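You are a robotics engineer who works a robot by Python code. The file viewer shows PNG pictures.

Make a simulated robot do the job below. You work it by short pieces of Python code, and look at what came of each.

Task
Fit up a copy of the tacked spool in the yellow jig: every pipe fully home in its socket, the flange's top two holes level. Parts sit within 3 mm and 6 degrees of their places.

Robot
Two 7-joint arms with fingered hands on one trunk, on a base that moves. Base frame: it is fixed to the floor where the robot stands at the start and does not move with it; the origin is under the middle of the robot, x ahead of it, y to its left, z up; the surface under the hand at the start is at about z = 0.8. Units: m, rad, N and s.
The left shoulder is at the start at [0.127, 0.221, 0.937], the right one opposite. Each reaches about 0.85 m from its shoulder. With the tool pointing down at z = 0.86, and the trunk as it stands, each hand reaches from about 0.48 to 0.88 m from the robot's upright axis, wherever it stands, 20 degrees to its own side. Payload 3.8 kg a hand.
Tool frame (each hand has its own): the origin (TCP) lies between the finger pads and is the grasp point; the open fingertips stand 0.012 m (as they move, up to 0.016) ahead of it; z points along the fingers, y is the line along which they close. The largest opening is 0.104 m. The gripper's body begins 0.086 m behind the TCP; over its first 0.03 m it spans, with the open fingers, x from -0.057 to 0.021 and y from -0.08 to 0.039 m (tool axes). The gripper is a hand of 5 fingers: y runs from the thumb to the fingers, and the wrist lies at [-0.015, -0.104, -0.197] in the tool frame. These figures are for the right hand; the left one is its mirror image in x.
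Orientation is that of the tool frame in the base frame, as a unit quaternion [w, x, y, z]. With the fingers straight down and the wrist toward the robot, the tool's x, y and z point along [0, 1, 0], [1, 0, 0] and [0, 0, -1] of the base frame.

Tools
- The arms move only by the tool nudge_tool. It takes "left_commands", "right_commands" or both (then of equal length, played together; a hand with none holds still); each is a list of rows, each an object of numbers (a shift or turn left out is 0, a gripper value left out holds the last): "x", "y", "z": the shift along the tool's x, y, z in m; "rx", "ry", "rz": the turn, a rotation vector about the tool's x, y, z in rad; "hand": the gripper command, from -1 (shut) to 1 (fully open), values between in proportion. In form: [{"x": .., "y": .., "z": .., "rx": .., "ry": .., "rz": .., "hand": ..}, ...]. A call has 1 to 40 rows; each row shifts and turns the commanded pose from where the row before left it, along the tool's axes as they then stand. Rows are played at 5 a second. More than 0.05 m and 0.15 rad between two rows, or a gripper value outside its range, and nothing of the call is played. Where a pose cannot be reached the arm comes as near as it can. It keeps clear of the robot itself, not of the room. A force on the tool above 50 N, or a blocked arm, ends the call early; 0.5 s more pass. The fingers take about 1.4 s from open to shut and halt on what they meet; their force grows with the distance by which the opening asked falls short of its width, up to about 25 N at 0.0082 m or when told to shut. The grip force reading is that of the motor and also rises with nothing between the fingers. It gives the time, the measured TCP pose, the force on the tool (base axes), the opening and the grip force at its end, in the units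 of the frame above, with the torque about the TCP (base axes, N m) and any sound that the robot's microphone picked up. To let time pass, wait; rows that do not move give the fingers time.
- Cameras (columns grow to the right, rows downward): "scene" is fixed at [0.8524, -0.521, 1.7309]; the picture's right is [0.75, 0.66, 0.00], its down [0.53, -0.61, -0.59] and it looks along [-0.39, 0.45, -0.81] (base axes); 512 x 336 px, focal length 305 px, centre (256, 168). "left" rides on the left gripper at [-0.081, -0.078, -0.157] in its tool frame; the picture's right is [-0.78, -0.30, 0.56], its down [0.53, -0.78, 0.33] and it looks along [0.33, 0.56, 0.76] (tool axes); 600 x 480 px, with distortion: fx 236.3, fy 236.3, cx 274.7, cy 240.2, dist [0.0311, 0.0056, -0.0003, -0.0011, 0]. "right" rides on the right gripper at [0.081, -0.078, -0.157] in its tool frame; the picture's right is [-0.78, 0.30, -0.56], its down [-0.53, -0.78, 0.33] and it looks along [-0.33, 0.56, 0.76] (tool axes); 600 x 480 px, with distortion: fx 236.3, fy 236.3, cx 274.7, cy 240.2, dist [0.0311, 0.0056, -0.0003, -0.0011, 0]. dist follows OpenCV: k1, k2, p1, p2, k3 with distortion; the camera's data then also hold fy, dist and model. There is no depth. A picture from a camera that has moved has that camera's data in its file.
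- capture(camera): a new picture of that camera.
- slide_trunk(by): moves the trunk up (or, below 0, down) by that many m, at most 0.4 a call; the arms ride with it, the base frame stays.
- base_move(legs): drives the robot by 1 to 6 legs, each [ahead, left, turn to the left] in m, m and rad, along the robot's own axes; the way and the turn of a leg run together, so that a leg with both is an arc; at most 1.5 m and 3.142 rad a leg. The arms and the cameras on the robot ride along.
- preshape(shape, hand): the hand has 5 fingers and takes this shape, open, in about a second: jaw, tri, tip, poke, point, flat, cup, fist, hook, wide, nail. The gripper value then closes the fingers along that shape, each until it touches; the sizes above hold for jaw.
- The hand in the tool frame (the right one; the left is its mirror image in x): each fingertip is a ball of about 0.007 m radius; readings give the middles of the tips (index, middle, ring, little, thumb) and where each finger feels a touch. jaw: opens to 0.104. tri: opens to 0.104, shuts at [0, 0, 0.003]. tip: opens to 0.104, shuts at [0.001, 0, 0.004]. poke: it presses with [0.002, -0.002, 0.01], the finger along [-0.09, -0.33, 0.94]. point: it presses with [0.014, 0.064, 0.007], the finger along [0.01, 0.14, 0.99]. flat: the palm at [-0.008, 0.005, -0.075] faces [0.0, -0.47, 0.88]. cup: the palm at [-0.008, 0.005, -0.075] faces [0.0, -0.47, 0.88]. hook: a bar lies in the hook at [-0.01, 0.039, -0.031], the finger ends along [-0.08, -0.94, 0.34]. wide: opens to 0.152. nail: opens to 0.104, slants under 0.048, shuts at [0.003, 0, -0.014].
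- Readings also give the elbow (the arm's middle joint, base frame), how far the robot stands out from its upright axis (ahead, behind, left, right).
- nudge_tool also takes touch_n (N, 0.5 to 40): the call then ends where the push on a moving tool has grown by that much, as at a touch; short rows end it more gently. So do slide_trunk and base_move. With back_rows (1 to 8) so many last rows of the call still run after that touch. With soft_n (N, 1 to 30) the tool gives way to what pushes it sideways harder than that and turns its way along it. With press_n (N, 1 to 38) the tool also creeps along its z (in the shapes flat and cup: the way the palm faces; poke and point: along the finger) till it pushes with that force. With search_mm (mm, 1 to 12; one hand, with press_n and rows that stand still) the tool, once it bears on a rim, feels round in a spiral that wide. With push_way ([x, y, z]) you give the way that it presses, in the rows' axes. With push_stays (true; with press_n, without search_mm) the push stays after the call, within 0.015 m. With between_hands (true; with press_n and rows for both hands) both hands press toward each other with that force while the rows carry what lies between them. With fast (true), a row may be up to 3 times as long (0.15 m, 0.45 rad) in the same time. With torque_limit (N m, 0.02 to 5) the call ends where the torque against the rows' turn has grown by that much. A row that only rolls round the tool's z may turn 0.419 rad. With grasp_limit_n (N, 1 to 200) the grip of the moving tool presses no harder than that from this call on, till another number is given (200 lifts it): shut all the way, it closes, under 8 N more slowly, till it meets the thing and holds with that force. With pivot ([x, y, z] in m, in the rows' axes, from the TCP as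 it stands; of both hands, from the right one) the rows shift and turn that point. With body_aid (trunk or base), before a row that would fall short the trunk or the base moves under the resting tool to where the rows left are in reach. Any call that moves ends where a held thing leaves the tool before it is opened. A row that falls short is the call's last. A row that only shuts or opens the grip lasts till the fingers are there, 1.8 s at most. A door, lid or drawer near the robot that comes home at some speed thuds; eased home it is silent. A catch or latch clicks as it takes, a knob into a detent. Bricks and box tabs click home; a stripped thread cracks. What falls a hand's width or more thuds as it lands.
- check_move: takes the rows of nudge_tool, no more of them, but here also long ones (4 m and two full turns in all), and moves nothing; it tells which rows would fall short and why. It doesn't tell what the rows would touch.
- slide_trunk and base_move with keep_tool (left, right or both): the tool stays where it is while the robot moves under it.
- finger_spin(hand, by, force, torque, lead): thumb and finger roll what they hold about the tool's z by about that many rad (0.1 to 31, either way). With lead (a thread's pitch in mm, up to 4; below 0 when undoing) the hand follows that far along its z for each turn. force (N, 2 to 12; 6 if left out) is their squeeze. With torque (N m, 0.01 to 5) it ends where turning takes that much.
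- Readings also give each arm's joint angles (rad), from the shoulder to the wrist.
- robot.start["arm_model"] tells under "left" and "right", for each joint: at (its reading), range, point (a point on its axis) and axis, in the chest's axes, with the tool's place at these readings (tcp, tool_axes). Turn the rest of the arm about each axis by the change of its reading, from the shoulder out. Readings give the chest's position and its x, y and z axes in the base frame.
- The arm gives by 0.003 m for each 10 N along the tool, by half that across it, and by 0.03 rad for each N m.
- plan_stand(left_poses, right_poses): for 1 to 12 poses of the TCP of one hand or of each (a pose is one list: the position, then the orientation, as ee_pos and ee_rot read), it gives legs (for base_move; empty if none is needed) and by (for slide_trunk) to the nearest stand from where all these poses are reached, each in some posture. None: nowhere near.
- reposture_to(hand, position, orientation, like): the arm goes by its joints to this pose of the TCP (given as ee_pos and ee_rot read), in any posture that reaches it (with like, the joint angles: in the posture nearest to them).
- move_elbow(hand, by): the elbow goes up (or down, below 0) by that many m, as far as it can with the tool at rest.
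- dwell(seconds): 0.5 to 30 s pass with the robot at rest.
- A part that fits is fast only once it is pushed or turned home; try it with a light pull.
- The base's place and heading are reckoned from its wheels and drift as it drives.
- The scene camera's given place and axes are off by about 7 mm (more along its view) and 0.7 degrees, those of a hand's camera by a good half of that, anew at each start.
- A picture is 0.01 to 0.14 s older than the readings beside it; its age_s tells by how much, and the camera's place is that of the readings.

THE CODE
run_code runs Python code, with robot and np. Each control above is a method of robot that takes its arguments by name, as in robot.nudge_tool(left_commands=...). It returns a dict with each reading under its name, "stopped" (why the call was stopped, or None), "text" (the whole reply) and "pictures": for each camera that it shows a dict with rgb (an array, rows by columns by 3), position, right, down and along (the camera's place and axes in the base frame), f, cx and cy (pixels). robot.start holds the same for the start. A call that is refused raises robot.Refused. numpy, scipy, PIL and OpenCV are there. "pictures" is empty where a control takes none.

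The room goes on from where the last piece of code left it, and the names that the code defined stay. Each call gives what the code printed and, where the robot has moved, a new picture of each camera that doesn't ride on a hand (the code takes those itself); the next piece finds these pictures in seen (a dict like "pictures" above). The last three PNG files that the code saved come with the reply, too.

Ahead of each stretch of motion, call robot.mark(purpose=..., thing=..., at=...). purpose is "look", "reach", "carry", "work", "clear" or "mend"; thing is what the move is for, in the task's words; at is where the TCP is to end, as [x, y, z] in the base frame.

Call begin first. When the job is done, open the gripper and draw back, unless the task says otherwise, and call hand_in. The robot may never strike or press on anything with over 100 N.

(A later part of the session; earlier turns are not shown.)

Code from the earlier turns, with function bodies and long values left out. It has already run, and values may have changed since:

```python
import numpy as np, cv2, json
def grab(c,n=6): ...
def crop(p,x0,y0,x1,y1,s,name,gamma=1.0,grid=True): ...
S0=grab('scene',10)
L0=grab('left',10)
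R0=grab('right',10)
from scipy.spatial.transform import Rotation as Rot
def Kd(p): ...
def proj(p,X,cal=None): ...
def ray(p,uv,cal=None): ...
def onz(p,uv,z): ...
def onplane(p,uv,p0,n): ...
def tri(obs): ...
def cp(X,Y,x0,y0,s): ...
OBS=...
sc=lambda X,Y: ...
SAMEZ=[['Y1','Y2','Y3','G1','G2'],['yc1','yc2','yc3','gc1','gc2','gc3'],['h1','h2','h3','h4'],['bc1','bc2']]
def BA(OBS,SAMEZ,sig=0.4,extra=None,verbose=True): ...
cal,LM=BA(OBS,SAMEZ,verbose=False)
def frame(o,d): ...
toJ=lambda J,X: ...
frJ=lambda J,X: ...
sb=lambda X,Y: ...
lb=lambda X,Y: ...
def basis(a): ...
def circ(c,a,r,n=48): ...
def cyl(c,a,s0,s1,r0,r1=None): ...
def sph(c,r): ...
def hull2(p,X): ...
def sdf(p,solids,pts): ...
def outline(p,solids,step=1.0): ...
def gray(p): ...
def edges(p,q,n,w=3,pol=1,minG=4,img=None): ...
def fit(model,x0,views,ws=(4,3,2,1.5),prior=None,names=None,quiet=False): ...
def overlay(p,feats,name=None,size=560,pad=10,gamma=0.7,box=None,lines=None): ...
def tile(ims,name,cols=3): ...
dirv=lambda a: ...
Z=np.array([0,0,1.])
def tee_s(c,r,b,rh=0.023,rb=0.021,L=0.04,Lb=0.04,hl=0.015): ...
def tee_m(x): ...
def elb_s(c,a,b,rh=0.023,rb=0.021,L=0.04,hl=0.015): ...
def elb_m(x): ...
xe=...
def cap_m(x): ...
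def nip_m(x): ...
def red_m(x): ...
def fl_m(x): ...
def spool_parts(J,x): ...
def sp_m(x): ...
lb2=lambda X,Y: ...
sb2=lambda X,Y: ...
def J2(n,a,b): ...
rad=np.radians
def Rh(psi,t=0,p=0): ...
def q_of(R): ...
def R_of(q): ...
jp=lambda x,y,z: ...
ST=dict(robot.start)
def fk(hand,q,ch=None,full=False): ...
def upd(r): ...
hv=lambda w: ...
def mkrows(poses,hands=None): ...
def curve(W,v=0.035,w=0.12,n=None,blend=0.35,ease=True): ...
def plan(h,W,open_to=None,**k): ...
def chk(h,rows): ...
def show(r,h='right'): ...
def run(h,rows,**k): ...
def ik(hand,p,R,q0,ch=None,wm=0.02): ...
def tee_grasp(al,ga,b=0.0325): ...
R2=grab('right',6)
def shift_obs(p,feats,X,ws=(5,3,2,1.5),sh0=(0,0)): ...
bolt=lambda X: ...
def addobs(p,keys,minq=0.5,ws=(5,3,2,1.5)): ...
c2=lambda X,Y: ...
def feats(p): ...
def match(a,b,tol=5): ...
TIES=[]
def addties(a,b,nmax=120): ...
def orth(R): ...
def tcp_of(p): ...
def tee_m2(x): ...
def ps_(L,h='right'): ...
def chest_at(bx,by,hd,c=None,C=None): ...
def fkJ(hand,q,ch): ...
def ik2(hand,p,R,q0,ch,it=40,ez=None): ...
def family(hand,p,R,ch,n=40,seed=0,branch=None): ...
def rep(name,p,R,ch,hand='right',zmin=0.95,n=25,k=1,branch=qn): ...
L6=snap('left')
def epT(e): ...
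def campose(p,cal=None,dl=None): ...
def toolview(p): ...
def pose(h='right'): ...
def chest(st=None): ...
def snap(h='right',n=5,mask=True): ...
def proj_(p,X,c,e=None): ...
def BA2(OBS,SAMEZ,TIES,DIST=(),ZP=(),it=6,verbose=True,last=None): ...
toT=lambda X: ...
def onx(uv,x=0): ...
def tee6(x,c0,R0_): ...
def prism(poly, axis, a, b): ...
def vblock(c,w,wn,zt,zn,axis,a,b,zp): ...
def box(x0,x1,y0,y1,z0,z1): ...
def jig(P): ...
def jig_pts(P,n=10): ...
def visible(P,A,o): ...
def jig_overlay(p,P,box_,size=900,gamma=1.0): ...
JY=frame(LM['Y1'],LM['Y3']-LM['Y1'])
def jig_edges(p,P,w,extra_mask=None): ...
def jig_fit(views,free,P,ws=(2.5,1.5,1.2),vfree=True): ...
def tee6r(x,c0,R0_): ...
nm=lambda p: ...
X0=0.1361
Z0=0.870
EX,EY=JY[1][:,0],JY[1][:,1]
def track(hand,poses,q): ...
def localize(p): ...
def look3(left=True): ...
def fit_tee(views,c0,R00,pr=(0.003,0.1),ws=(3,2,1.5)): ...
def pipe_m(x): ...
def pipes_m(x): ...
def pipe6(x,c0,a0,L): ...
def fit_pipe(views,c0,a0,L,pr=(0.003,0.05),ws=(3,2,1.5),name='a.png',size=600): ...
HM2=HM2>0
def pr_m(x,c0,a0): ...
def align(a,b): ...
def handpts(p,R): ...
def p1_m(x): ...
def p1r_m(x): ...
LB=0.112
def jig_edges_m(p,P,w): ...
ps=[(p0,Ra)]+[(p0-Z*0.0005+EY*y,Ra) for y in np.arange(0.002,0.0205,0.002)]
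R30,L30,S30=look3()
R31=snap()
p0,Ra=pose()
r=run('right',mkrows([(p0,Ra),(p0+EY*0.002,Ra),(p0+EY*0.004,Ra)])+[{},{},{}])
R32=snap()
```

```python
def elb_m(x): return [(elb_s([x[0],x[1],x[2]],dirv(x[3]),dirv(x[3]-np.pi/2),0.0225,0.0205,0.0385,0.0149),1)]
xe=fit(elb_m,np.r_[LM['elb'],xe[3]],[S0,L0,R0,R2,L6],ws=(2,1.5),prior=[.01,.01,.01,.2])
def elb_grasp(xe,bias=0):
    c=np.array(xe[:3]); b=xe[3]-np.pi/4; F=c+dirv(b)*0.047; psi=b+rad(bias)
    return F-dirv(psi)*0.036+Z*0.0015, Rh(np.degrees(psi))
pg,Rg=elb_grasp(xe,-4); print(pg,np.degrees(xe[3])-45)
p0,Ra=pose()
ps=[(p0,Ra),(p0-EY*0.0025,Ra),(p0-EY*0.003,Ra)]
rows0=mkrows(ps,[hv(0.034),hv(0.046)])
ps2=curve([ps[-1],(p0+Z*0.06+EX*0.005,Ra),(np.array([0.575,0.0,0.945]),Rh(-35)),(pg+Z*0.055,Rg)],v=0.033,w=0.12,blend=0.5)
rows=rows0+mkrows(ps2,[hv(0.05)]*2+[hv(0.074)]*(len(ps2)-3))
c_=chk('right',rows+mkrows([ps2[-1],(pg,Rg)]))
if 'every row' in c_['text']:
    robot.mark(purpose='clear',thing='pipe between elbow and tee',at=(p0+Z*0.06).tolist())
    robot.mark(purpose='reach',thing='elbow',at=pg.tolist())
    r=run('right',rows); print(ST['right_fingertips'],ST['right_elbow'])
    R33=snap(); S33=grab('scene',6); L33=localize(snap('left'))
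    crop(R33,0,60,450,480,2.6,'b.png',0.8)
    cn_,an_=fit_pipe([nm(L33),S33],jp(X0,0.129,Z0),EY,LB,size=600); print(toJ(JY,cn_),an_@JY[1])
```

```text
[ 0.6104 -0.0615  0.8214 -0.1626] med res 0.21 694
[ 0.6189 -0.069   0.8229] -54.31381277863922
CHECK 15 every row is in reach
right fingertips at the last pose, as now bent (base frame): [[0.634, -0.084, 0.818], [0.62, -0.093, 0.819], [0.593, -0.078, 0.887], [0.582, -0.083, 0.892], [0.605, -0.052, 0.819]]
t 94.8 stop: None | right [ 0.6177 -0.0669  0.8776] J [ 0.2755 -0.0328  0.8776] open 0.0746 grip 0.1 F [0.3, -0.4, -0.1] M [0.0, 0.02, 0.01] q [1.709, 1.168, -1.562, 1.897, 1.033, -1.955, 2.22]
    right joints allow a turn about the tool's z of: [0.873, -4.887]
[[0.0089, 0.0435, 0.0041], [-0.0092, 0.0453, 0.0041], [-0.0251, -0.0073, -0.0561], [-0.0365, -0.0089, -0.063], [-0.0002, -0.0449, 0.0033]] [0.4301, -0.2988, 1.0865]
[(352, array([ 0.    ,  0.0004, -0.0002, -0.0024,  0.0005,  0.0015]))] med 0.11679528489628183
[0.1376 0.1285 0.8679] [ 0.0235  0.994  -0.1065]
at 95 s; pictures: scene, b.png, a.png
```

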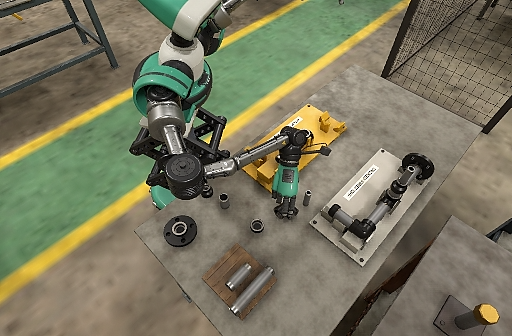

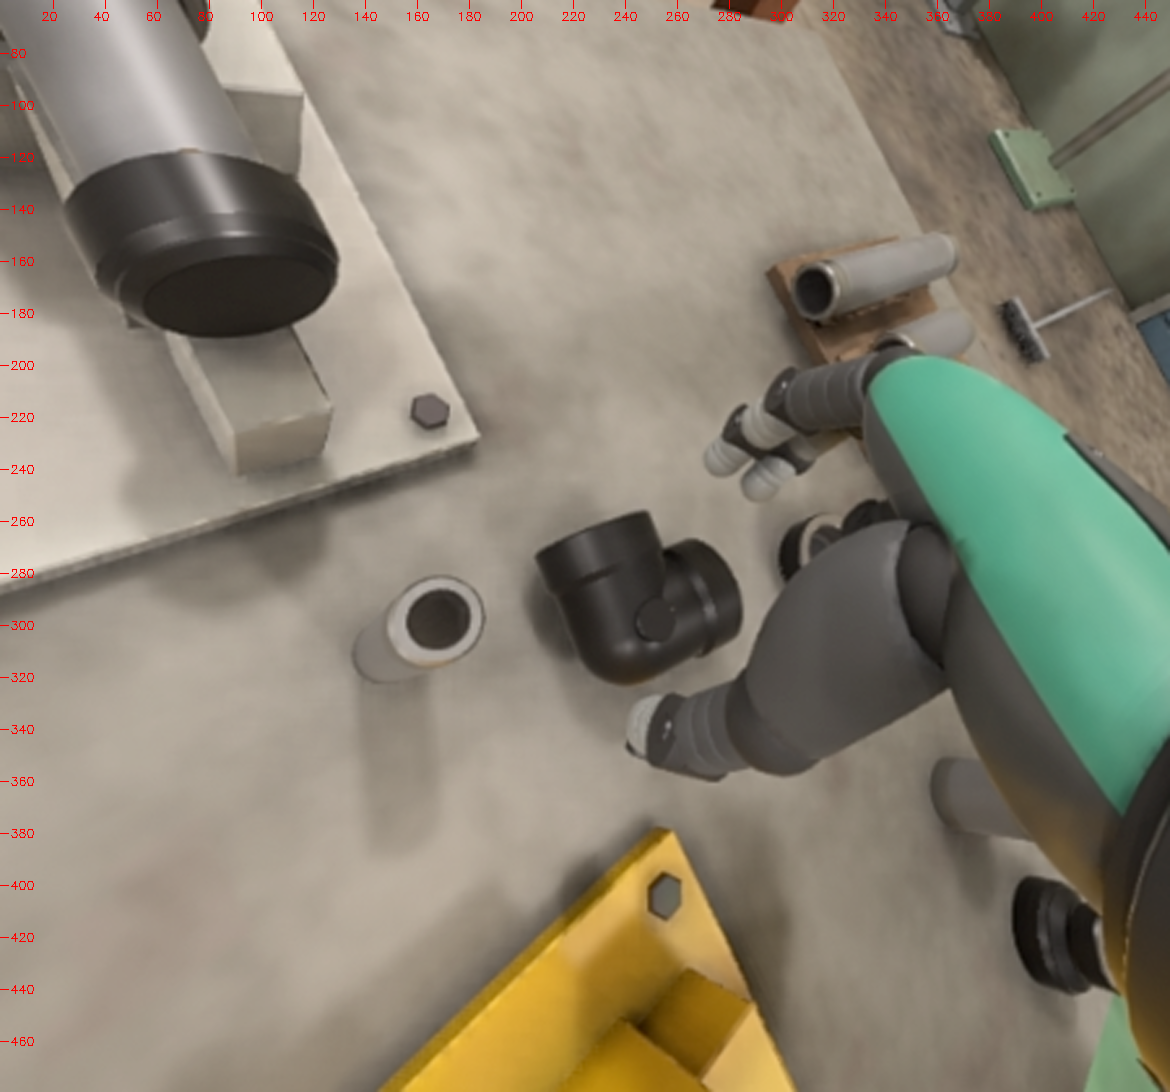

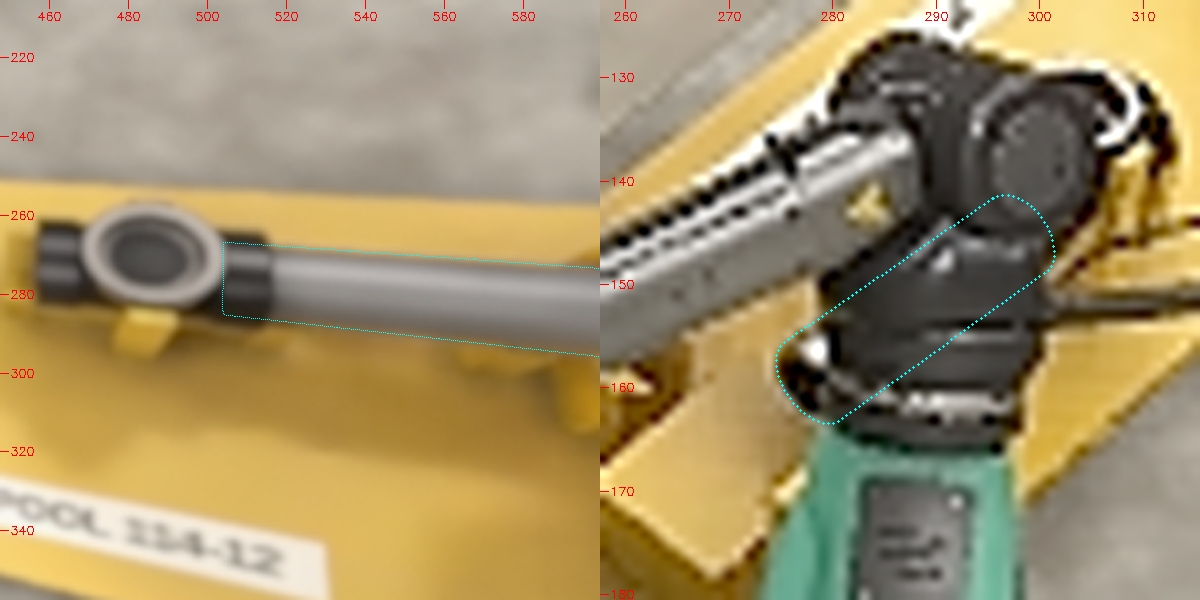

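```python
R33['mask']=HM2
addobs(R33,['G1','Y2','thin','elb'])
BA2(OBS,SAMEZ,TIES,it=4,last=[R33]); JY=frame(LM['Y1'],LM['Y3']-LM['Y1']); EX,EY=JY[1][:,0],JY[1][:,1]; JA=np.degrees(np.arctan2(EX[1],EX[0])); print(LM['Y1'],JA,LM['elb'])
xe=fit(elb_m,np.r_[LM['elb'],xe[3]],[R33],ws=(2,1.5),prior=[.002,.002,.0005,.05])
pg,Rg=elb_grasp(xe,-4); pc,Rc=tcp_of(R33)
r=run('right',mkrows(curve([(pc,Rc),(pg+Z*0.02,Rg),(pg,Rg)],v=0.018),[hv(0.071)]*10),touch_n=6)
R34=snap(); R34['mask']=HM2
x=fit(elb_m,xe,[R34],ws=(3,2,1.5),prior=[.002,.002,.001,.05]); pc,Rc=tcp_of(R34); print('err',(elb_grasp(x,-4)[0]-pc)@Rc)
overlay(R34,elb_m(x)+[([sph(pc+Rc@np.array(ST['right_fingertips'][i]),0.005)],0) for i in (0,1,4)],'a.png',size=900,pad=20)
```

```text
right G1 [-0.3 -1. ] q0.98; Y2 [-0.3 -0.8] q0.73; thin [-1.1 -0.6] q0.97; elb [-0.7 -1. ] q0.72
scene [ 0.005   0.0006 -0.0077  0.0012  0.0126  0.0005] sd [0.0024 0.0021 0.0018 0.002  0.0023 0.0018]
left [ 0.001  -0.0012 -0.0006 -0.0022 -0.002  -0.    ] sd [0.0015 0.0013 0.0012 0.002  0.0022 0.0018]
right [ 0.0001  0.0007 -0.0008 -0.0088 -0.0004 -0.0033] sd [0.0005 0.0005 0.0008 0.0015 0.0016 0.0013]
EP {0: array([-0.,  0., -0.]), 1: array([ 0.0004, -0.0013,  0.0085])}
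right dl [ 0.0001  0.0003  0.0001 -0.0009  0.0001 -0.0002] n 4 med 0.11 []
[ 0.3452 -0.0158  0.8143] -3.8420000334964746 [ 0.6106 -0.0614  0.8215]
[ 0.6105 -0.0621  0.82   -0.173 ] med res 0.2 197
t 97.5 stop: None | right [ 0.619  -0.0692  0.8217] J [ 0.2768 -0.0349  0.8217] open 0.0715 grip 0.0 F [1.1, -0.7, -0.1] M [0.04, 0.03, 0.01] q [1.651, 1.152, -1.644, 1.869, 0.993, -1.85, 2.293]
    right joints allow a turn about the tool's z of: [0.873, -4.887]
[ 0.6117 -0.0628  0.82   -0.1572] med res 0.12 103
err [-0.0003  0.0019  0.    ]
at 98 s; pictures: scene, a.png
```

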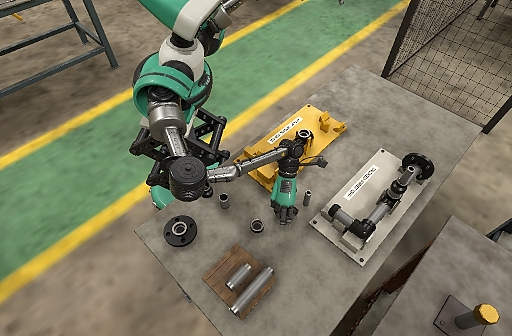

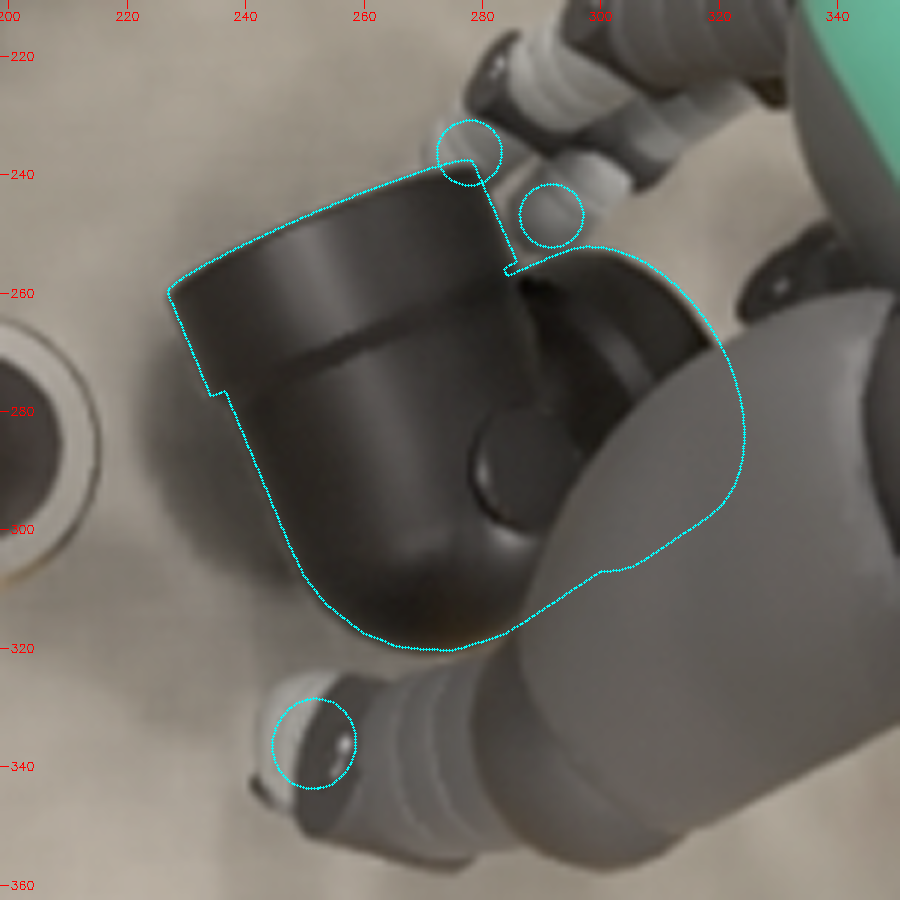

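```python
r=run('right',[{'y':0.0015,'hand':hv(0.063)},{'hand':hv(0.054)},{},{}]); print(ST['right_fingertips'])
if r['right_gripper_force']>5:
    robot.mark(purpose='carry',thing='elbow',at=jp(X0-0.008,0.04,Z0).tolist())
    p0,Ra=pose(); ps=[(p0+Z*z,Ra) for z in (0,0.002,0.006,0.012,0.018)]
    r=run('right',mkrows(ps)+[{},{}]); print(ST['right_fingertips'])
R35=snap(); R35['mask']=HM2
def elb6(x,c0,R0_):
    R=Rot.from_rotvec(x[3:6]).as_matrix()@R0_; return [(elb_s(c0+x[:3],R[:,0],R[:,1],0.0225,0.0205,0.0385,0.0149),1)]
def fit_elb(views,c0,R00,pr=(0.002,0.05),ws=(3,2,1.5),size=500):
    x=fit(lambda x:elb6(x,c0,R00),np.zeros(6),views,ws=ws,prior=[pr[0]]*3+[pr[1]]*3,quiet=True)
    tile([overlay(p,elb6(x,c0,R00),size=size,pad=16) for p in views],'a.png'); return c0+x[:3],Rot.from_rotvec(x[3:6]).as_matrix()@R00
Re=np.array([dirv(x[3]),dirv(x[3]-np.pi/2),-Z]).T
Et0,ER0=(np.array(x[:3])-pc)@Rc-[0,0.0015,0],Rc.T@Re
Et,ER=fit_elb([toolview(R35)|{'mask':HM2}],Et0,ER0,size=900); print(Et0,Et,np.degrees(Rot.from_matrix(ER@ER0.T).as_rotvec()))
```

```text
t 99.4 stop: None | right [ 0.6187 -0.0702  0.822 ] J [ 0.2765 -0.0359  0.822 ] open 0.0575 grip 9.0 F [0.4, -0.5, -0.2] M [-0.03, -0.03, 0.04] q [1.649, 1.154, -1.646, 1.868, 0.99, -1.847, 2.29]
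    left_mean force: [0.06, -0.11, -0.29]
    right_mean force: [0.2, 0.07, -0.1]
    right_touch: [[0.0098, 0.0318, 0.0045], [-0.0124, 0.0315, 0.0041], -, -, [-0.0009, -0.0307, 0.0023]]
    right joints allow a turn about the tool's z of: [0.873, -4.887]
[[0.0079, 0.0372, 0.0037], [-0.0077, 0.0349, 0.0034], [-0.0244, -0.0074, -0.0631], [-0.0355, -0.0072, -0.0683], [-0.0001, -0.0366, 0.0029]]
t 101.1 stop: None | right [ 0.6196 -0.0711  0.841 ] J [ 0.2775 -0.0367  0.841 ] open 0.0428 grip 0.7 F [2.1, -0.4, 1.5] M [0.04, 0.0, 0.02] q [1.674, 1.168, -1.618, 1.881, 1.007, -1.885, 2.265]
    left_mean force: [0.1, -0.18, -0.21]
    right_mean force: [1.22, -0.58, 1.18]
    right_touch: [[0.0044, 0.0276, 0.0036], [-0.0053, 0.0258, 0.006], -, -, [-0.0036, -0.0219, 0.0073]]
    right joints allow a turn about the tool's z of: [0.873, -4.887]
[[0.0084, 0.0289, 0.0043], [-0.0096, 0.0306, 0.0037], [-0.0245, -0.0065, -0.0604], [-0.0356, -0.0069, -0.0673], [0.0014, -0.027, 0.0028]]
[-0.0038 -0.0104  0.0015] [-0.0058 -0.0122  0.0014] [ 0.9185 -1.0898  3.5963]
at 101 s; pictures: scene, a.png
```

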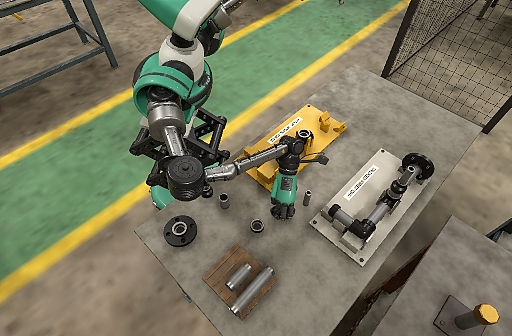

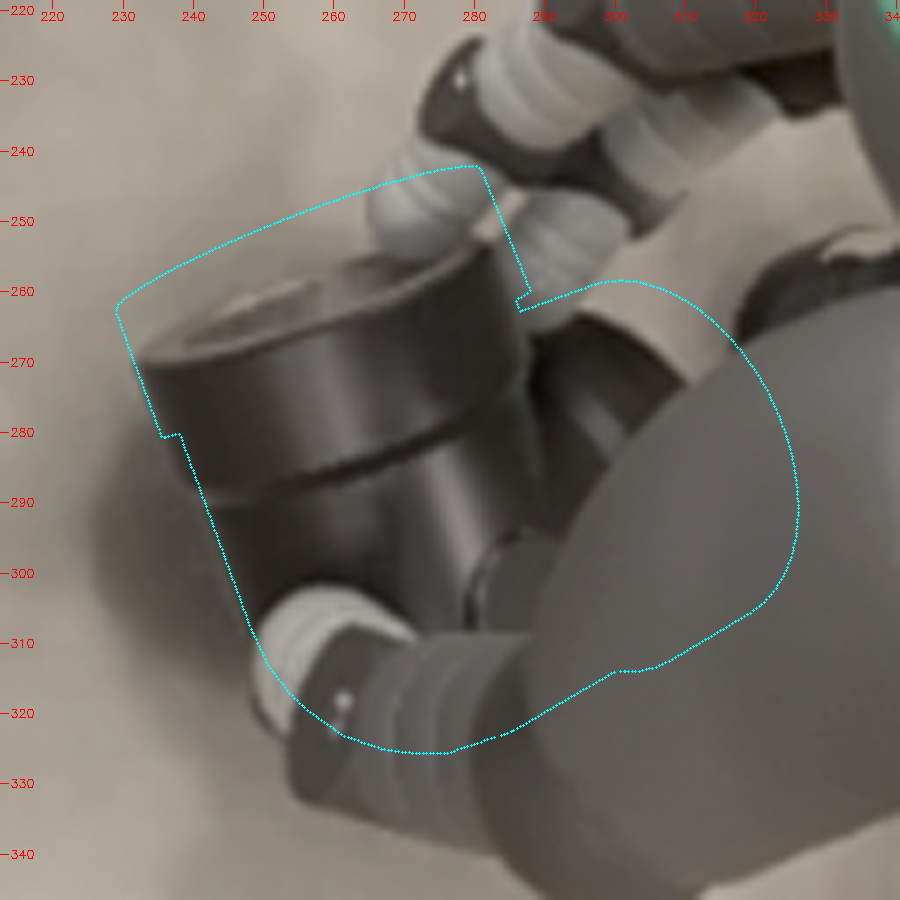

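```python
robot.mark(purpose='mend',thing='elbow',at=pg.tolist())
r=run('right',[{'hand':hv(0.058)},{'hand':hv(0.066)},{'hand':hv(0.073)},{}]); print(ST['right_fingertips'])
R36=snap(); R36['mask']=HM2; S36=grab('scene',5)
xe2=fit(elb_m,np.r_[x[:2],0.8208,x[3]],[R36],ws=(5,3,2,1.5),prior=[.004,.004,.0005,.1]); pc,Rc=tcp_of(R36)
print('err',(elb_grasp(xe2,-2)[0]-pc)@Rc)
overlay(R36,elb_m(xe2)+[([sph(pc+Rc@np.array(ST['right_fingertips'][i]),0.007)],0) for i in (0,1,4)],'a.png',size=900,pad=20)
```

```text
t 103.2 stop: None | right [ 0.6188 -0.0716  0.8404] J [ 0.2767 -0.0373  0.8404] open 0.073 grip 0.1 F [0.3, 0.1, 1.1] M [-0.02, -0.02, -0.01] q [1.672, 1.166, -1.62, 1.88, 1.007, -1.883, 2.269]
    left_mean force: [0.03, 0.24, -0.06]
    right_mean force: [0.34, 0.04, 0.31]
    right joints allow a turn about the tool's z of: [0.873, -4.887]
[[0.0096, 0.0444, 0.0041], [-0.0091, 0.0438, 0.004], [-0.0249, -0.0072, -0.0559], [-0.0368, -0.0082, -0.0623], [0.0008, -0.0443, 0.0035]]
[ 0.6113 -0.0589  0.8208 -0.2397] med res 0.44 53
err [-0.0001 -0.0034  0.0179]
at 103 s; pictures: scene, a.png
```

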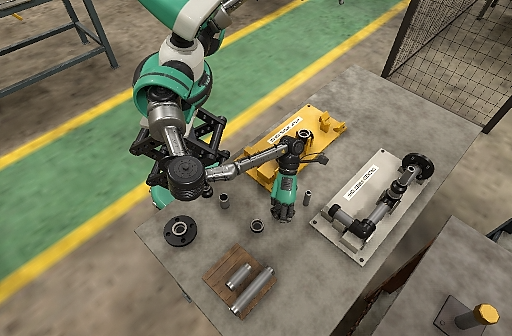

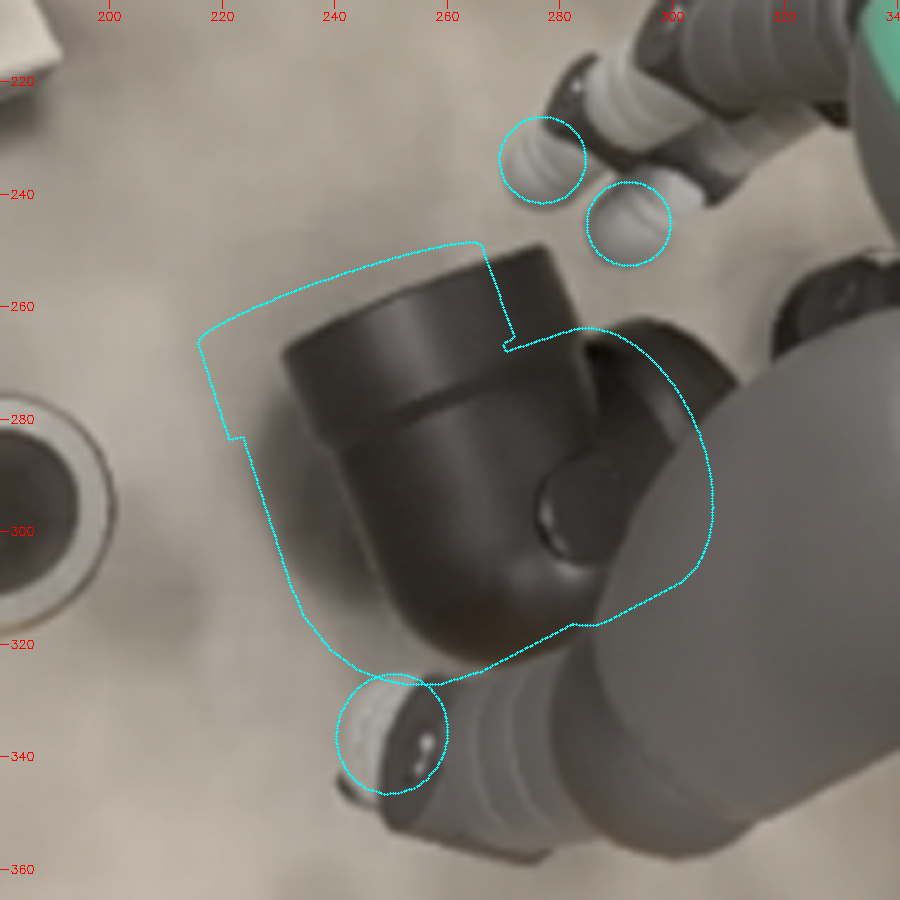

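```python
c0=np.array(xe2[:3])-Rc[:,0]*0.011+Rc[:,1]*0.001
xe2=fit(elb_m,np.r_[c0,rad(-11)],[R36],ws=(5,3,2,1.5),prior=[.004,.004,.0005,.1])
overlay(R36,elb_m(xe2),'b.png',size=600,pad=20)
def elb_grasp3(xe,t=0):
    c=np.array(xe[:3]); b=xe[3]-np.pi/4
    return c+dirv(b)*(0.0385-0.0237)/2-Z*0.0005, Rh(np.degrees(b)+180,t)
pg,Rg=elb_grasp3(xe2); print(pg,np.degrees(xe2[3])+135,'nipple in tool',(LM['thin']-pg)@Rg)
p0,Ra=pose(); psi0=np.degrees(np.arctan2(Ra[1,1],Ra[0,1])); psi1=np.degrees(xe2[3])+135
W=[(p0+Z*0.035,Rh(psi0+8)),(pg+Z*0.095,Rh(psi0+70)),(pg+Z*0.095,Rh(psi1-50)),(pg+Z*0.065,Rg)]
rows=plan('right',W,v=0.03,w=0.145,blend=0.5,open_to=0.066)
c_=chk('right',rows+mkrows([W[-1],(pg,Rg)]))
q2,e,pts=track('right',curve([pose()]+W+[(pg,Rg)],n=30),np.array(ST['right_joint angles'])); print(q2,e,pts[3])
```

```text
[ 0.6061 -0.0648  0.8209 -0.1372] med res 0.25 60
[ 0.6106 -0.0707  0.8204] 127.13990019902802 nipple in tool [-0.0755  0.038  -0.0533]
CHECK 26 every row is in reach
right fingertips at the last pose, as now bent (base frame): [[0.576, -0.044, 0.815], [0.591, -0.033, 0.815], [0.634, -0.064, 0.875], [0.644, -0.058, 0.881], [0.636, -0.109, 0.816]]
[ 1.6707  1.2805 -1.6685  1.3802  2.2356 -1.4031 -1.6765] 0.0001190104831430347 [ 0.4143 -0.3204  1.0817]
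at 103 s; pictures: scene, b.png
```

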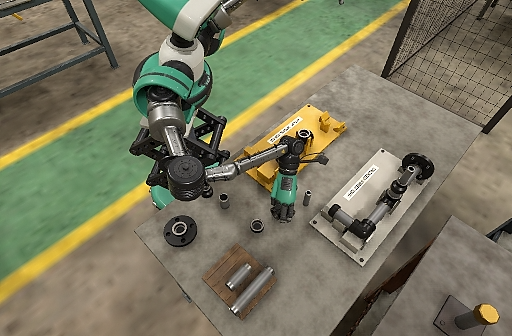

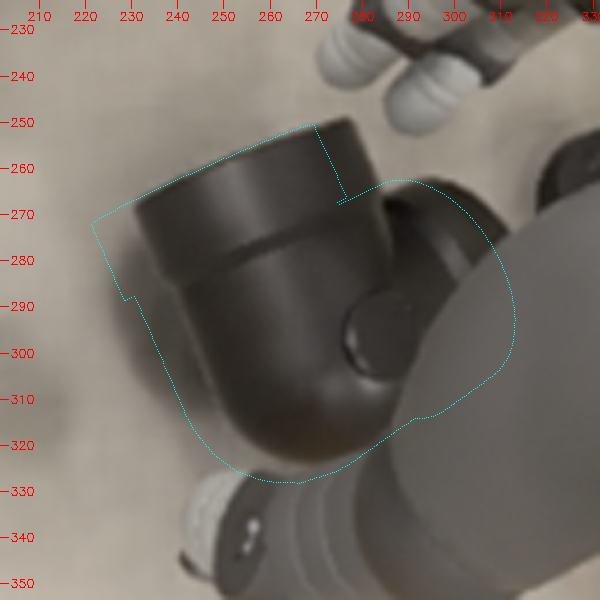

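```python
c0=onz(R36,(284,296),0.8208+0.0225); c0[2]=0.8208
xe2=fit(elb_m,np.r_[c0,rad(-11)],[R36],ws=(4,3,2,1.5),prior=[.004,.004,.0005,.1])
overlay(R36,elb_m(xe2),'b.png',size=600,pad=20)
pg,Rg=elb_grasp3(xe2); print(pg,np.degrees(xe2[3])+135,'nipple in tool',(LM['thin']-pg)@Rg)
psi1=np.degrees(xe2[3])+135
W=[(p0+Z*0.035,Rh(psi0+8)),(pg+Z*0.095,Rh(psi0+70)),(pg+Z*0.095,Rh(psi1-50)),(pg+Z*0.06,Rg)]
rows=plan('right',W,v=0.03,w=0.145,blend=0.5,open_to=0.066)
c_=chk('right',rows+mkrows([W[-1],(pg,Rg)]))
if 'every row' in c_['text']:
    robot.mark(purpose='mend',thing='elbow',at=pg.tolist())
    r=run('right',rows); print(ST['right_fingertips'],ST['right_elbow'])
    R37=snap(); R37['mask']=HM2; S37=grab('scene',5)
    xe3=fit(elb_m,xe2,[R37],ws=(4,3,2,1.5),prior=[.004,.004,.0005,.1])
    overlay(R37,elb_m(xe3),'a.png',size=900,pad=60)
```

```text
[ 0.6048 -0.0724  0.8208 -0.1802] med res 0.12 92
[ 0.609  -0.0785  0.8203] 124.67762569371664 nipple in tool [-0.0796  0.0467 -0.0533]
CHECK 26 every row is in reach
right fingertips at the last pose, as now bent (base frame): [[0.576, -0.05, 0.815], [0.591, -0.04, 0.815], [0.633, -0.073, 0.875], [0.643, -0.067, 0.881], [0.633, -0.117, 0.816]]
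t 108.6 stop: None | right [ 0.6095 -0.0763  0.8799] J [ 0.2677 -0.0427  0.8799] open 0.0666 grip 0.0 F [0.0, -0.3, 0.7] M [0.03, 0.02, -0.04] q [1.81, 1.344, -1.66, 1.452, 2.227, -1.485, -1.552]
    right joints allow a turn about the tool's z of: [4.014, -1.745]
[[0.0088, 0.0396, 0.0039], [-0.0093, 0.0404, 0.0038], [-0.0246, -0.007, -0.0547], [-0.0368, -0.0082, -0.0623], [0.0001, -0.0406, 0.0033]] [0.4025, -0.3368, 1.0936]
[ 0.606  -0.0708  0.8212 -0.1942] med res 0.1 184
at 109 s; pictures: scene, b.png, a.png
```

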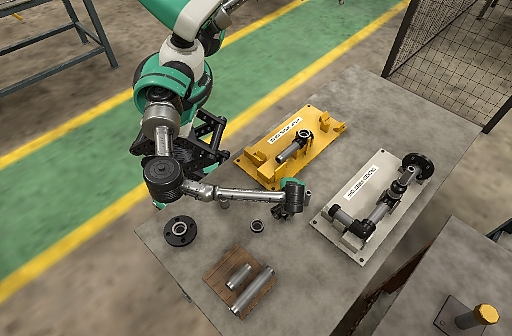

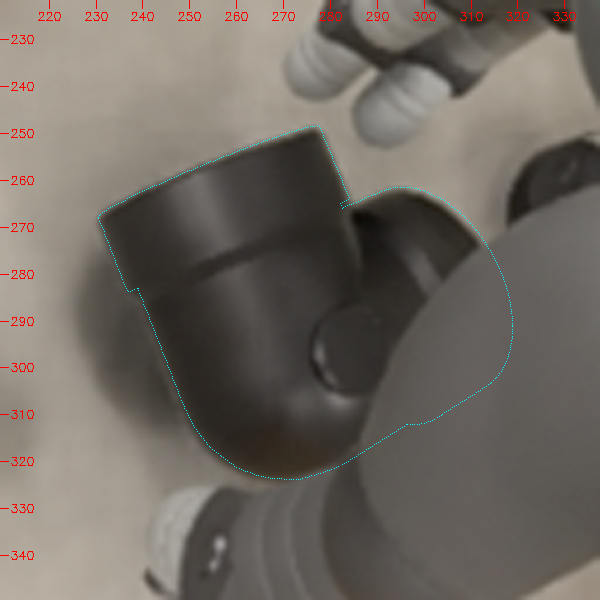

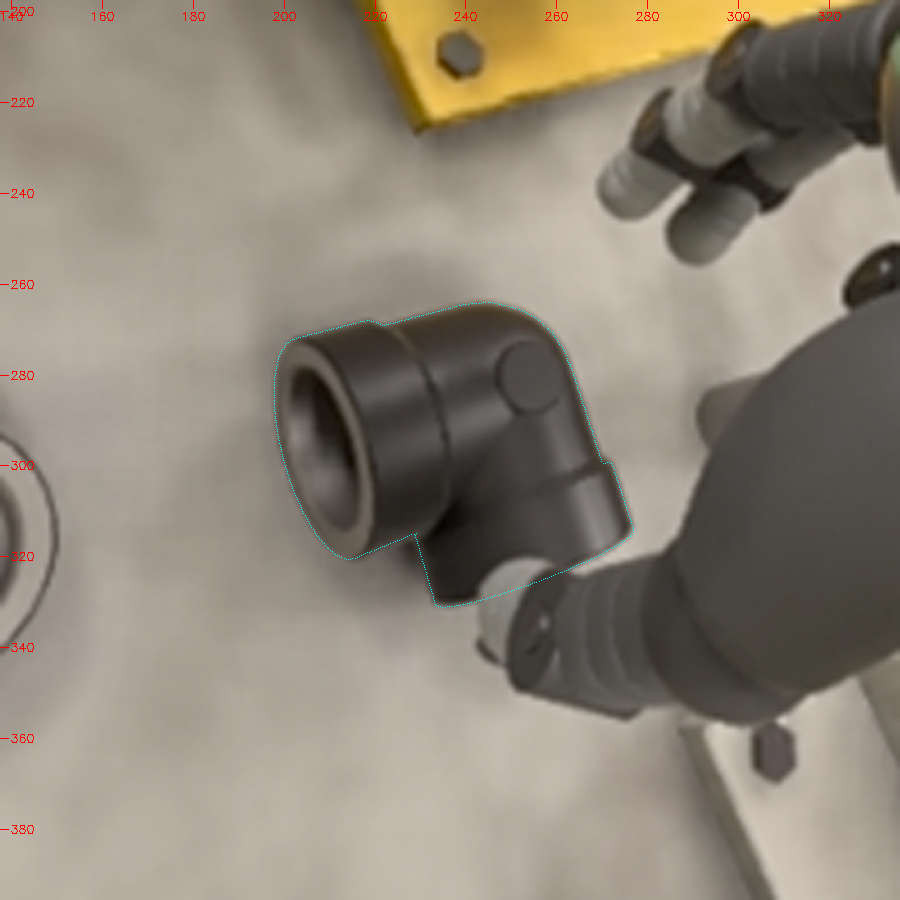

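```python
cn_,an_=fit_pipe([nm(L33),S37],jp(X0,0.129,Z0),EY,LB,size=600,name='b.png'); print('pipe B',toJ(JY,cn_),an_@JY[1])
pg,Rg=elb_grasp3(xe3); pc,Rc=tcp_of(R37)
r=run('right',mkrows(curve([(pc,Rc),(pg+Z*0.02,Rg),(pg,Rg)],v=0.018),[hv(0.063)]*10),touch_n=6)
R38=snap(); R38['mask']=HM2
x=fit(elb_m,xe3,[R38],ws=(3,2,1.5),prior=[.002,.002,.0005,.05]); pc,Rc=tcp_of(R38); err=(elb_grasp3(x)[0]-pc)@Rc; print('err',err)
if r['stopped'] is None and np.abs(err).max()<0.004:
    r=run('right',[{'x':float(err[0]),'y':float(err[1]),'z':float(err[2]),'hand':hv(0.054)},{'hand':hv(0.043)},{},{}]); print(ST['right_fingertips'])
    R39=snap(); Re=np.array([dirv(x[3]),dirv(x[3]-np.pi/2),-Z]).T
    Et0,ER0=(np.array(x[:3])-pc)@Rc-err,Rc.T@Re
    Et,ER=fit_elb([toolview(R39)|{'mask':HM2}],Et0,ER0,size=900); print(Et0,Et,np.degrees(Rot.from_matrix(ER@ER0.T).as_rotvec()))
```

```text
pipe B [0.1382 0.1274 0.8648] [ 0.0074  0.9988 -0.0493]
t 111.5 stop: None | right [ 0.6092 -0.0755  0.8212] J [ 0.2674 -0.0419  0.8212] open 0.0638 grip 0.0 F [-0.2, -0.6, -0.3] M [0.02, 0.02, -0.03] q [1.684, 1.309, -1.682, 1.41, 2.241, -1.375, -1.634]
    right joints allow a turn about the tool's z of: [4.014, -1.745]
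[ 0.6058 -0.0704  0.8235 -0.2042] med res 0.1 98
err [ 0.0012 -0.0018 -0.0026]
t 112.9 stop: None | right [ 0.6082 -0.077   0.8234] J [ 0.2665 -0.0434  0.8234] open 0.0446 grip 10.5 F [-1.0, 0.0, 0.0] M [-0.06, -0.04, 0.0] q [1.688, 1.318, -1.679, 1.415, 2.238, -1.382, -1.63]
    left_mean force: [0.19, 0.06, 0.02]
    right_mean force: [-0.45, 0.12, 0.22]
    right_touch: [[0.0069, 0.027, 0.0031], [-0.0066, 0.0264, 0.0022], -, -, [0.0001, -0.0283, 0.0023]]
    right joints allow a turn about the tool's z of: [4.014, -1.745]
[[0.0091, 0.0308, 0.0038], [-0.0096, 0.0301, 0.0039], [-0.0248, -0.0069, -0.061], [-0.0363, -0.0086, -0.0671], [0.0008, -0.0313, 0.0035]]
[-0.0001  0.0074 -0.0005] [-0.0007  0.0073  0.0002] [ 0.4062  0.4167 -0.5079]
at 113 s; pictures: scene, b.png, a.png
```

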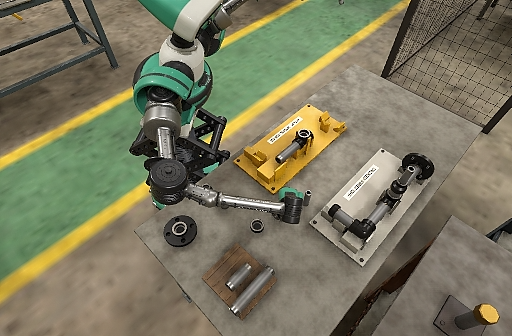

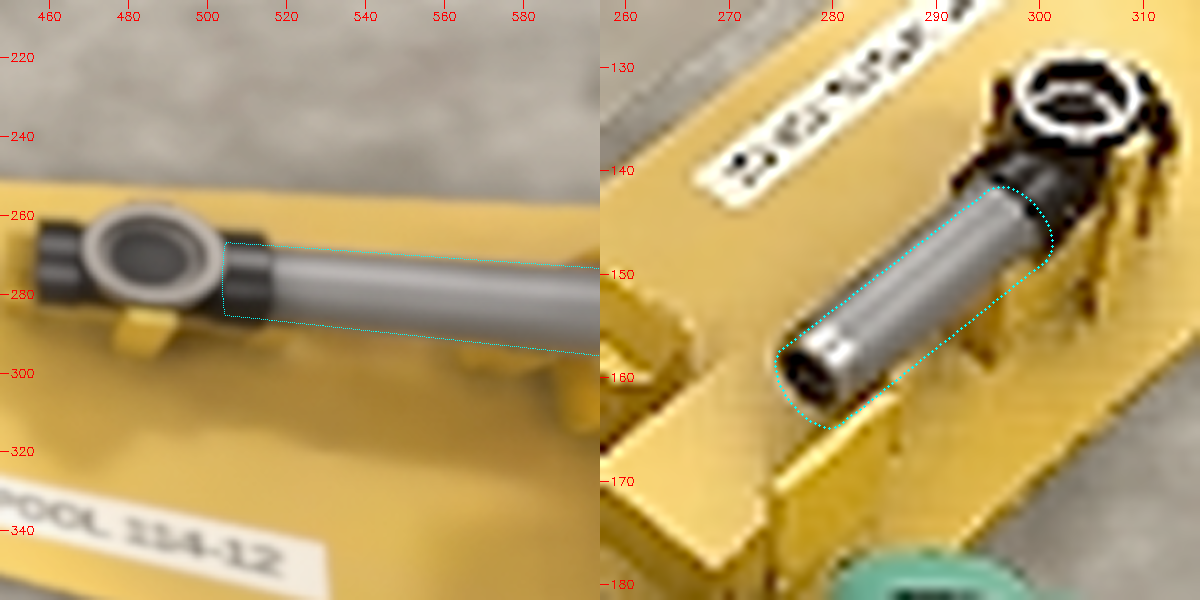

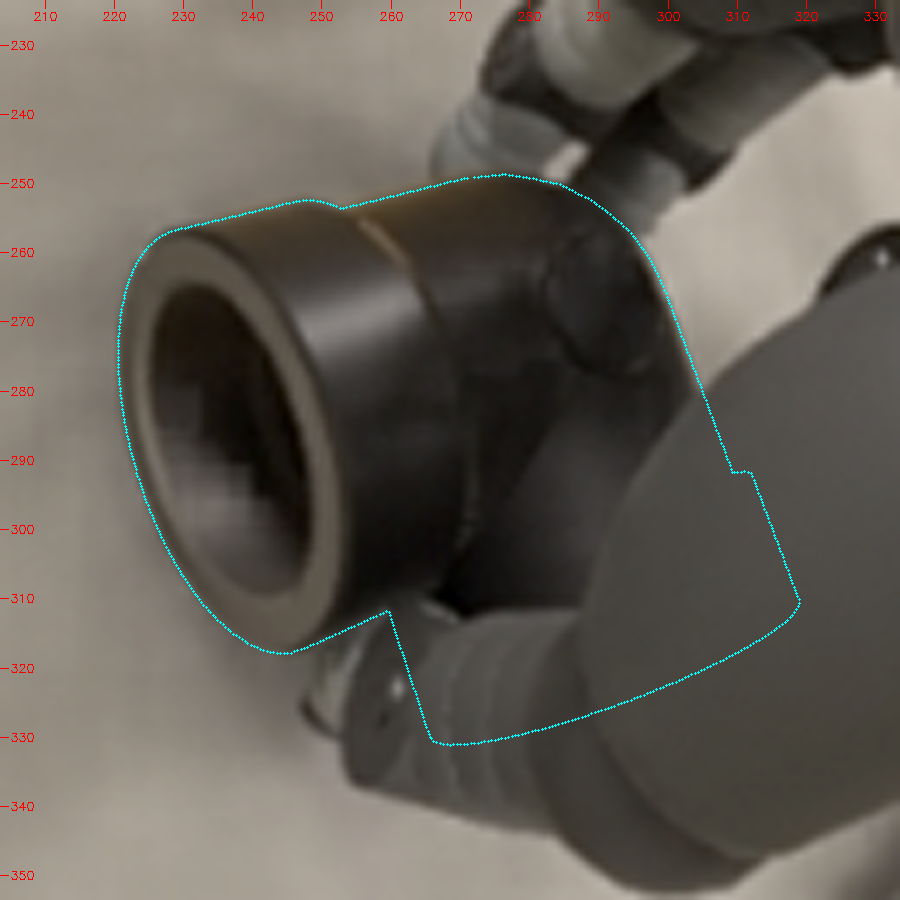

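```python
robot.mark(purpose='carry',thing='elbow',at=jp(X0-0.005,0.037,Z0).tolist())
p0,Ra=pose(); ps=[(p0+Z*z,Ra) for z in (0,0.002,0.006,0.012,0.018)]
r=run('right',mkrows(ps,[hv(0.042)]*4)+[{},{}]); print(ST['right_fingertips'])
R40=snap()
Et2,ER2=fit_elb([toolview(R40)|{'mask':HM2}],Et,ER,size=800); print(Et,Et2,np.degrees(Rot.from_matrix(ER2@ER.T).as_rotvec()))
```

```text
t 114.2 stop: None | right [ 0.6103 -0.0781  0.8395] J [ 0.2687 -0.0444  0.8395] open 0.0462 grip 13.1 F [-0.2, 0.1, -3.2] M [-0.03, 0.0, 0.0] q [1.71, 1.328, -1.655, 1.426, 2.232, -1.417, -1.602]
    left_mean force: [-0.15, -0.31, -0.37]
    right_mean force: [0.0, -0.23, -3.74]
    right_touch: [[0.0083, 0.0255, 0.0028], [-0.0075, 0.0263, 0.0025], -, -, [-0.0005, -0.028, 0.0033]]
    right joints allow a turn about the tool's z of: [4.014, -1.745]
[[0.0106, 0.0307, 0.004], [-0.0096, 0.0301, 0.0039], [-0.0257, -0.0053, -0.0645], [-0.0373, -0.0064, -0.0702], [-0.0005, -0.0315, 0.0028]]
[-0.0007  0.0073  0.0002] [-0.0005  0.007   0.0004] [ 1.0249  1.0489 -0.7815]
at 114 s; pictures: scene, a.png
```

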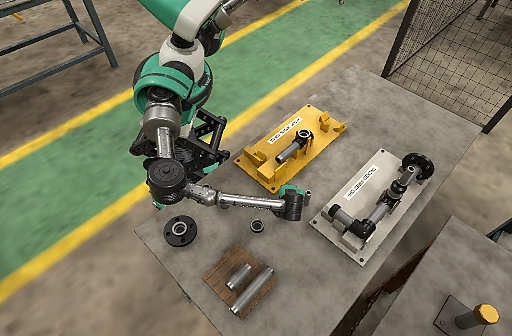

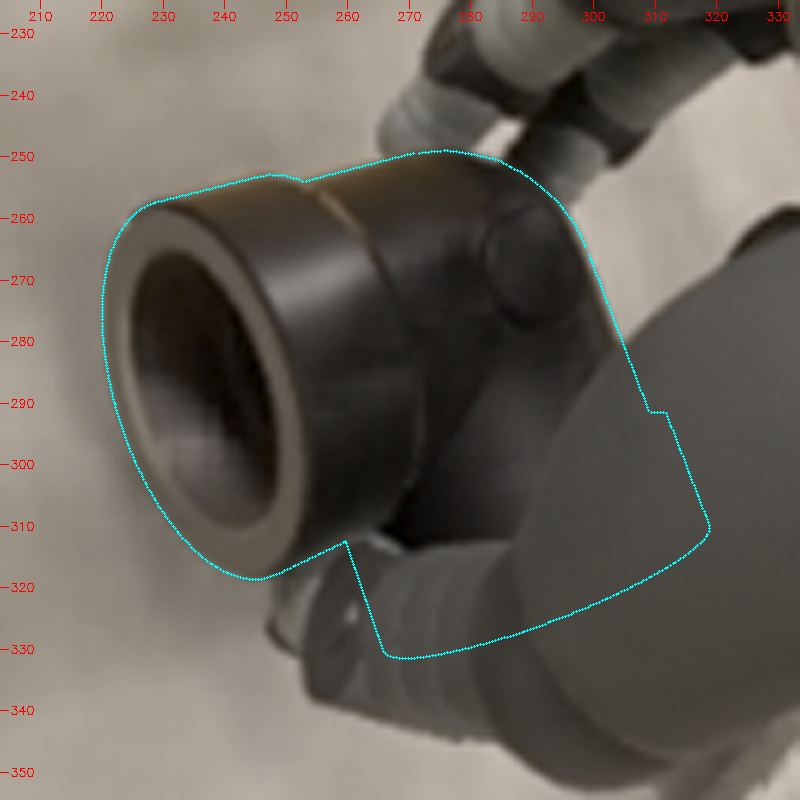

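```python
Et,ER=Et2,ER2
YE=0.047
Relb=np.array([-EX,EY,-Z]).T
Rp=Relb@ER.T; pp=jp(X0,0.030,Z0)-Rp@Et
print(Rp,pp)
ch=chest()
for nm_,p,R in [('put',pp,Rp),('put+3cm',pp+Z*0.03,Rp),('H4 -87',jp(X0-0.023,0.047,Z0),Rh(JA-83)),('H4 -75',jp(X0-0.02,0.047,Z0),Rh(JA-72)),('H4 -75 t',jp(X0-0.02,0.047,Z0),Rh(JA-72,15)),('H4 -75 p',jp(X0-0.02,0.047,Z0),Rh(JA-72,0,-15)),('H4 -75 p',jp(X0-0.02,0.047,Z0),Rh(JA-72,0,15)),('A put',jp(0.055,YE,Z0),Rh(JA+90)),('A put2',jp(0.055,YE,Z0),Rh(JA-90))]:
    F=rep(nm_,p,R,ch,zmin=0.97,k=2,n=30)
psi0=np.degrees(np.arctan2(pose()[1][1,1],pose()[1][0,1])); p0,Ra=pose(); dR=Rh(psi0).T@Ra
W=[(p0+np.array([-0.003,0,0.075]),Rh(psi0-8)),(np.array([0.60,-0.03,0.94]),Rh(60)),(np.array([0.55,0.0,0.94]),Rh(-15)),(pp+Z*0.05,Rp),(pp+Z*0.03,Rp)]
rows=plan('right',W,v=0.03,w=0.13,blend=0.5)
c_=chk('right',rows+mkrows([W[-1],(pp,Rp),(jp(X0-0.02,0.035,Z0),Rh(JA-72)),(jp(X0-0.02,0.05,Z0),Rh(JA-72))]))
```

```text
[[ 0.7584  0.6518  0.0038]
 [ 0.6515 -0.7579 -0.034 ]
 [-0.0192  0.0283 -0.9994]] [0.4789 0.0107 0.8702]
put margin 0.21 [ 2.31  0.82 -2.22  2.23  1.45 -1.79  2.71] elbow [ 0.45 -0.21  1.19] wrist [0.4  0.09 1.06]
put margin 0.21 [ 2.3   0.83 -2.21  2.23  1.45 -1.8   2.71] elbow [ 0.45 -0.22  1.19] wrist [0.4  0.09 1.06]
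put+3cm margin 0.17 [ 2.37  0.84 -2.18  2.24  1.51 -1.84  2.67] elbow [ 0.44 -0.22  1.2 ] wrist [0.4  0.09 1.09]
put+3cm margin 0.15 [ 2.34  0.85 -2.15  2.24  1.5  -1.86  2.67] elbow [ 0.44 -0.22  1.19] wrist [0.4  0.09 1.09]
H4 -87 none
H4 -75 none
H4 -75 t margin 0.0 [ 2.    0.81 -1.92  2.23  1.44 -2.01 -2.94] elbow [ 0.46 -0.2   1.13] wrist [0.38 0.11 1.06]
H4 -75 t margin 0.0 [ 2.    0.81 -1.92  2.23  1.44 -2.01 -2.94] elbow [ 0.46 -0.2   1.13] wrist [0.38 0.11 1.06]
H4 -75 p none
H4 -75 p margin 0.0 [-0.39  2.57  0.46  2.18  1.99 -1.24  2.89] elbow [ 0.39 -0.19  1.29] wrist [0.44 0.07 1.09]
A put none
A put2 margin 0.0 [ 1.91  0.77 -1.8   2.11  1.84 -2.01 -2.72] elbow [ 0.47 -0.18  1.12] wrist [0.4  0.13 1.07]
A put2 margin 0.0 [ 1.91  0.77 -1.8   2.11  1.84 -2.01 -2.72] elbow [ 0.47 -0.18  1.12] wrist [0.4  0.13 1.07]
CHECK 31 every row is in reach
right fingertips at the last pose, as now bent (base frame): [[0.48, -0.004, 0.866], [0.461, -0.008, 0.866], [0.437, 0.023, 0.935], [0.425, 0.021, 0.94], [0.455, 0.055, 0.867]]
at 114 s; pictures: scene
```

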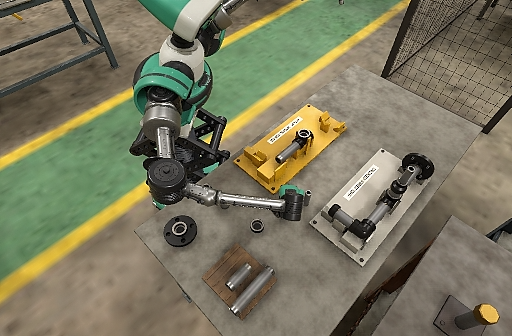

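```python
r=run('right',rows+[{}]); print(ST['right_fingertips'],ST['right_elbow'])
R41=localize(snap()); R41['mask']=HM2; S41=grab('scene',5); pc,Rc=tcp_of(R41)
ce,Re=fit_elb([R41],pc+Rc@Et,Rc@ER,size=700); print(toJ(JY,ce),JY[1].T@Re,(ce-pc)@Rc)
crop(R41,0,100,420,480,3,'b.png',0.8)
```

```text
t 120.4 stop: None | right [0.4777 0.0105 0.9012] J [0.1305 0.0352 0.9012] open 0.0456 grip 11.7 F [-0.3, 0.9, -3.2] M [-0.04, -0.01, 0.01] q [2.246, 0.899, -2.04, 2.248, 1.45, -1.939, 2.665]
    right_touch: [[0.0066, 0.027, 0.0043], [-0.0082, 0.027, 0.0036], -, -, [0.0005, -0.028, 0.0023]]
    right joints allow a turn about the tool's z of: [0.349, -0.698]
[[0.0091, 0.0316, 0.0039], [-0.0096, 0.0301, 0.0039], [-0.0246, -0.0038, -0.0646], [-0.0373, -0.0064, -0.0702], [-0.0005, -0.0315, 0.0028]] [0.4435, -0.2337, 1.1714]
[(198, array([ 0.0011, -0.0006, -0.0011,  0.0027,  0.0005,  0.0108]))] med 0.37071353356095355
[0.1353 0.0298 0.9016] [[-0.9999  0.0008  0.0155]
 [ 0.0008  1.      0.0004]
 [-0.0155  0.0004 -0.9999]] [-0.0003  0.0072  0.0014]
at 120 s; pictures: scene, a.png, b.png
```

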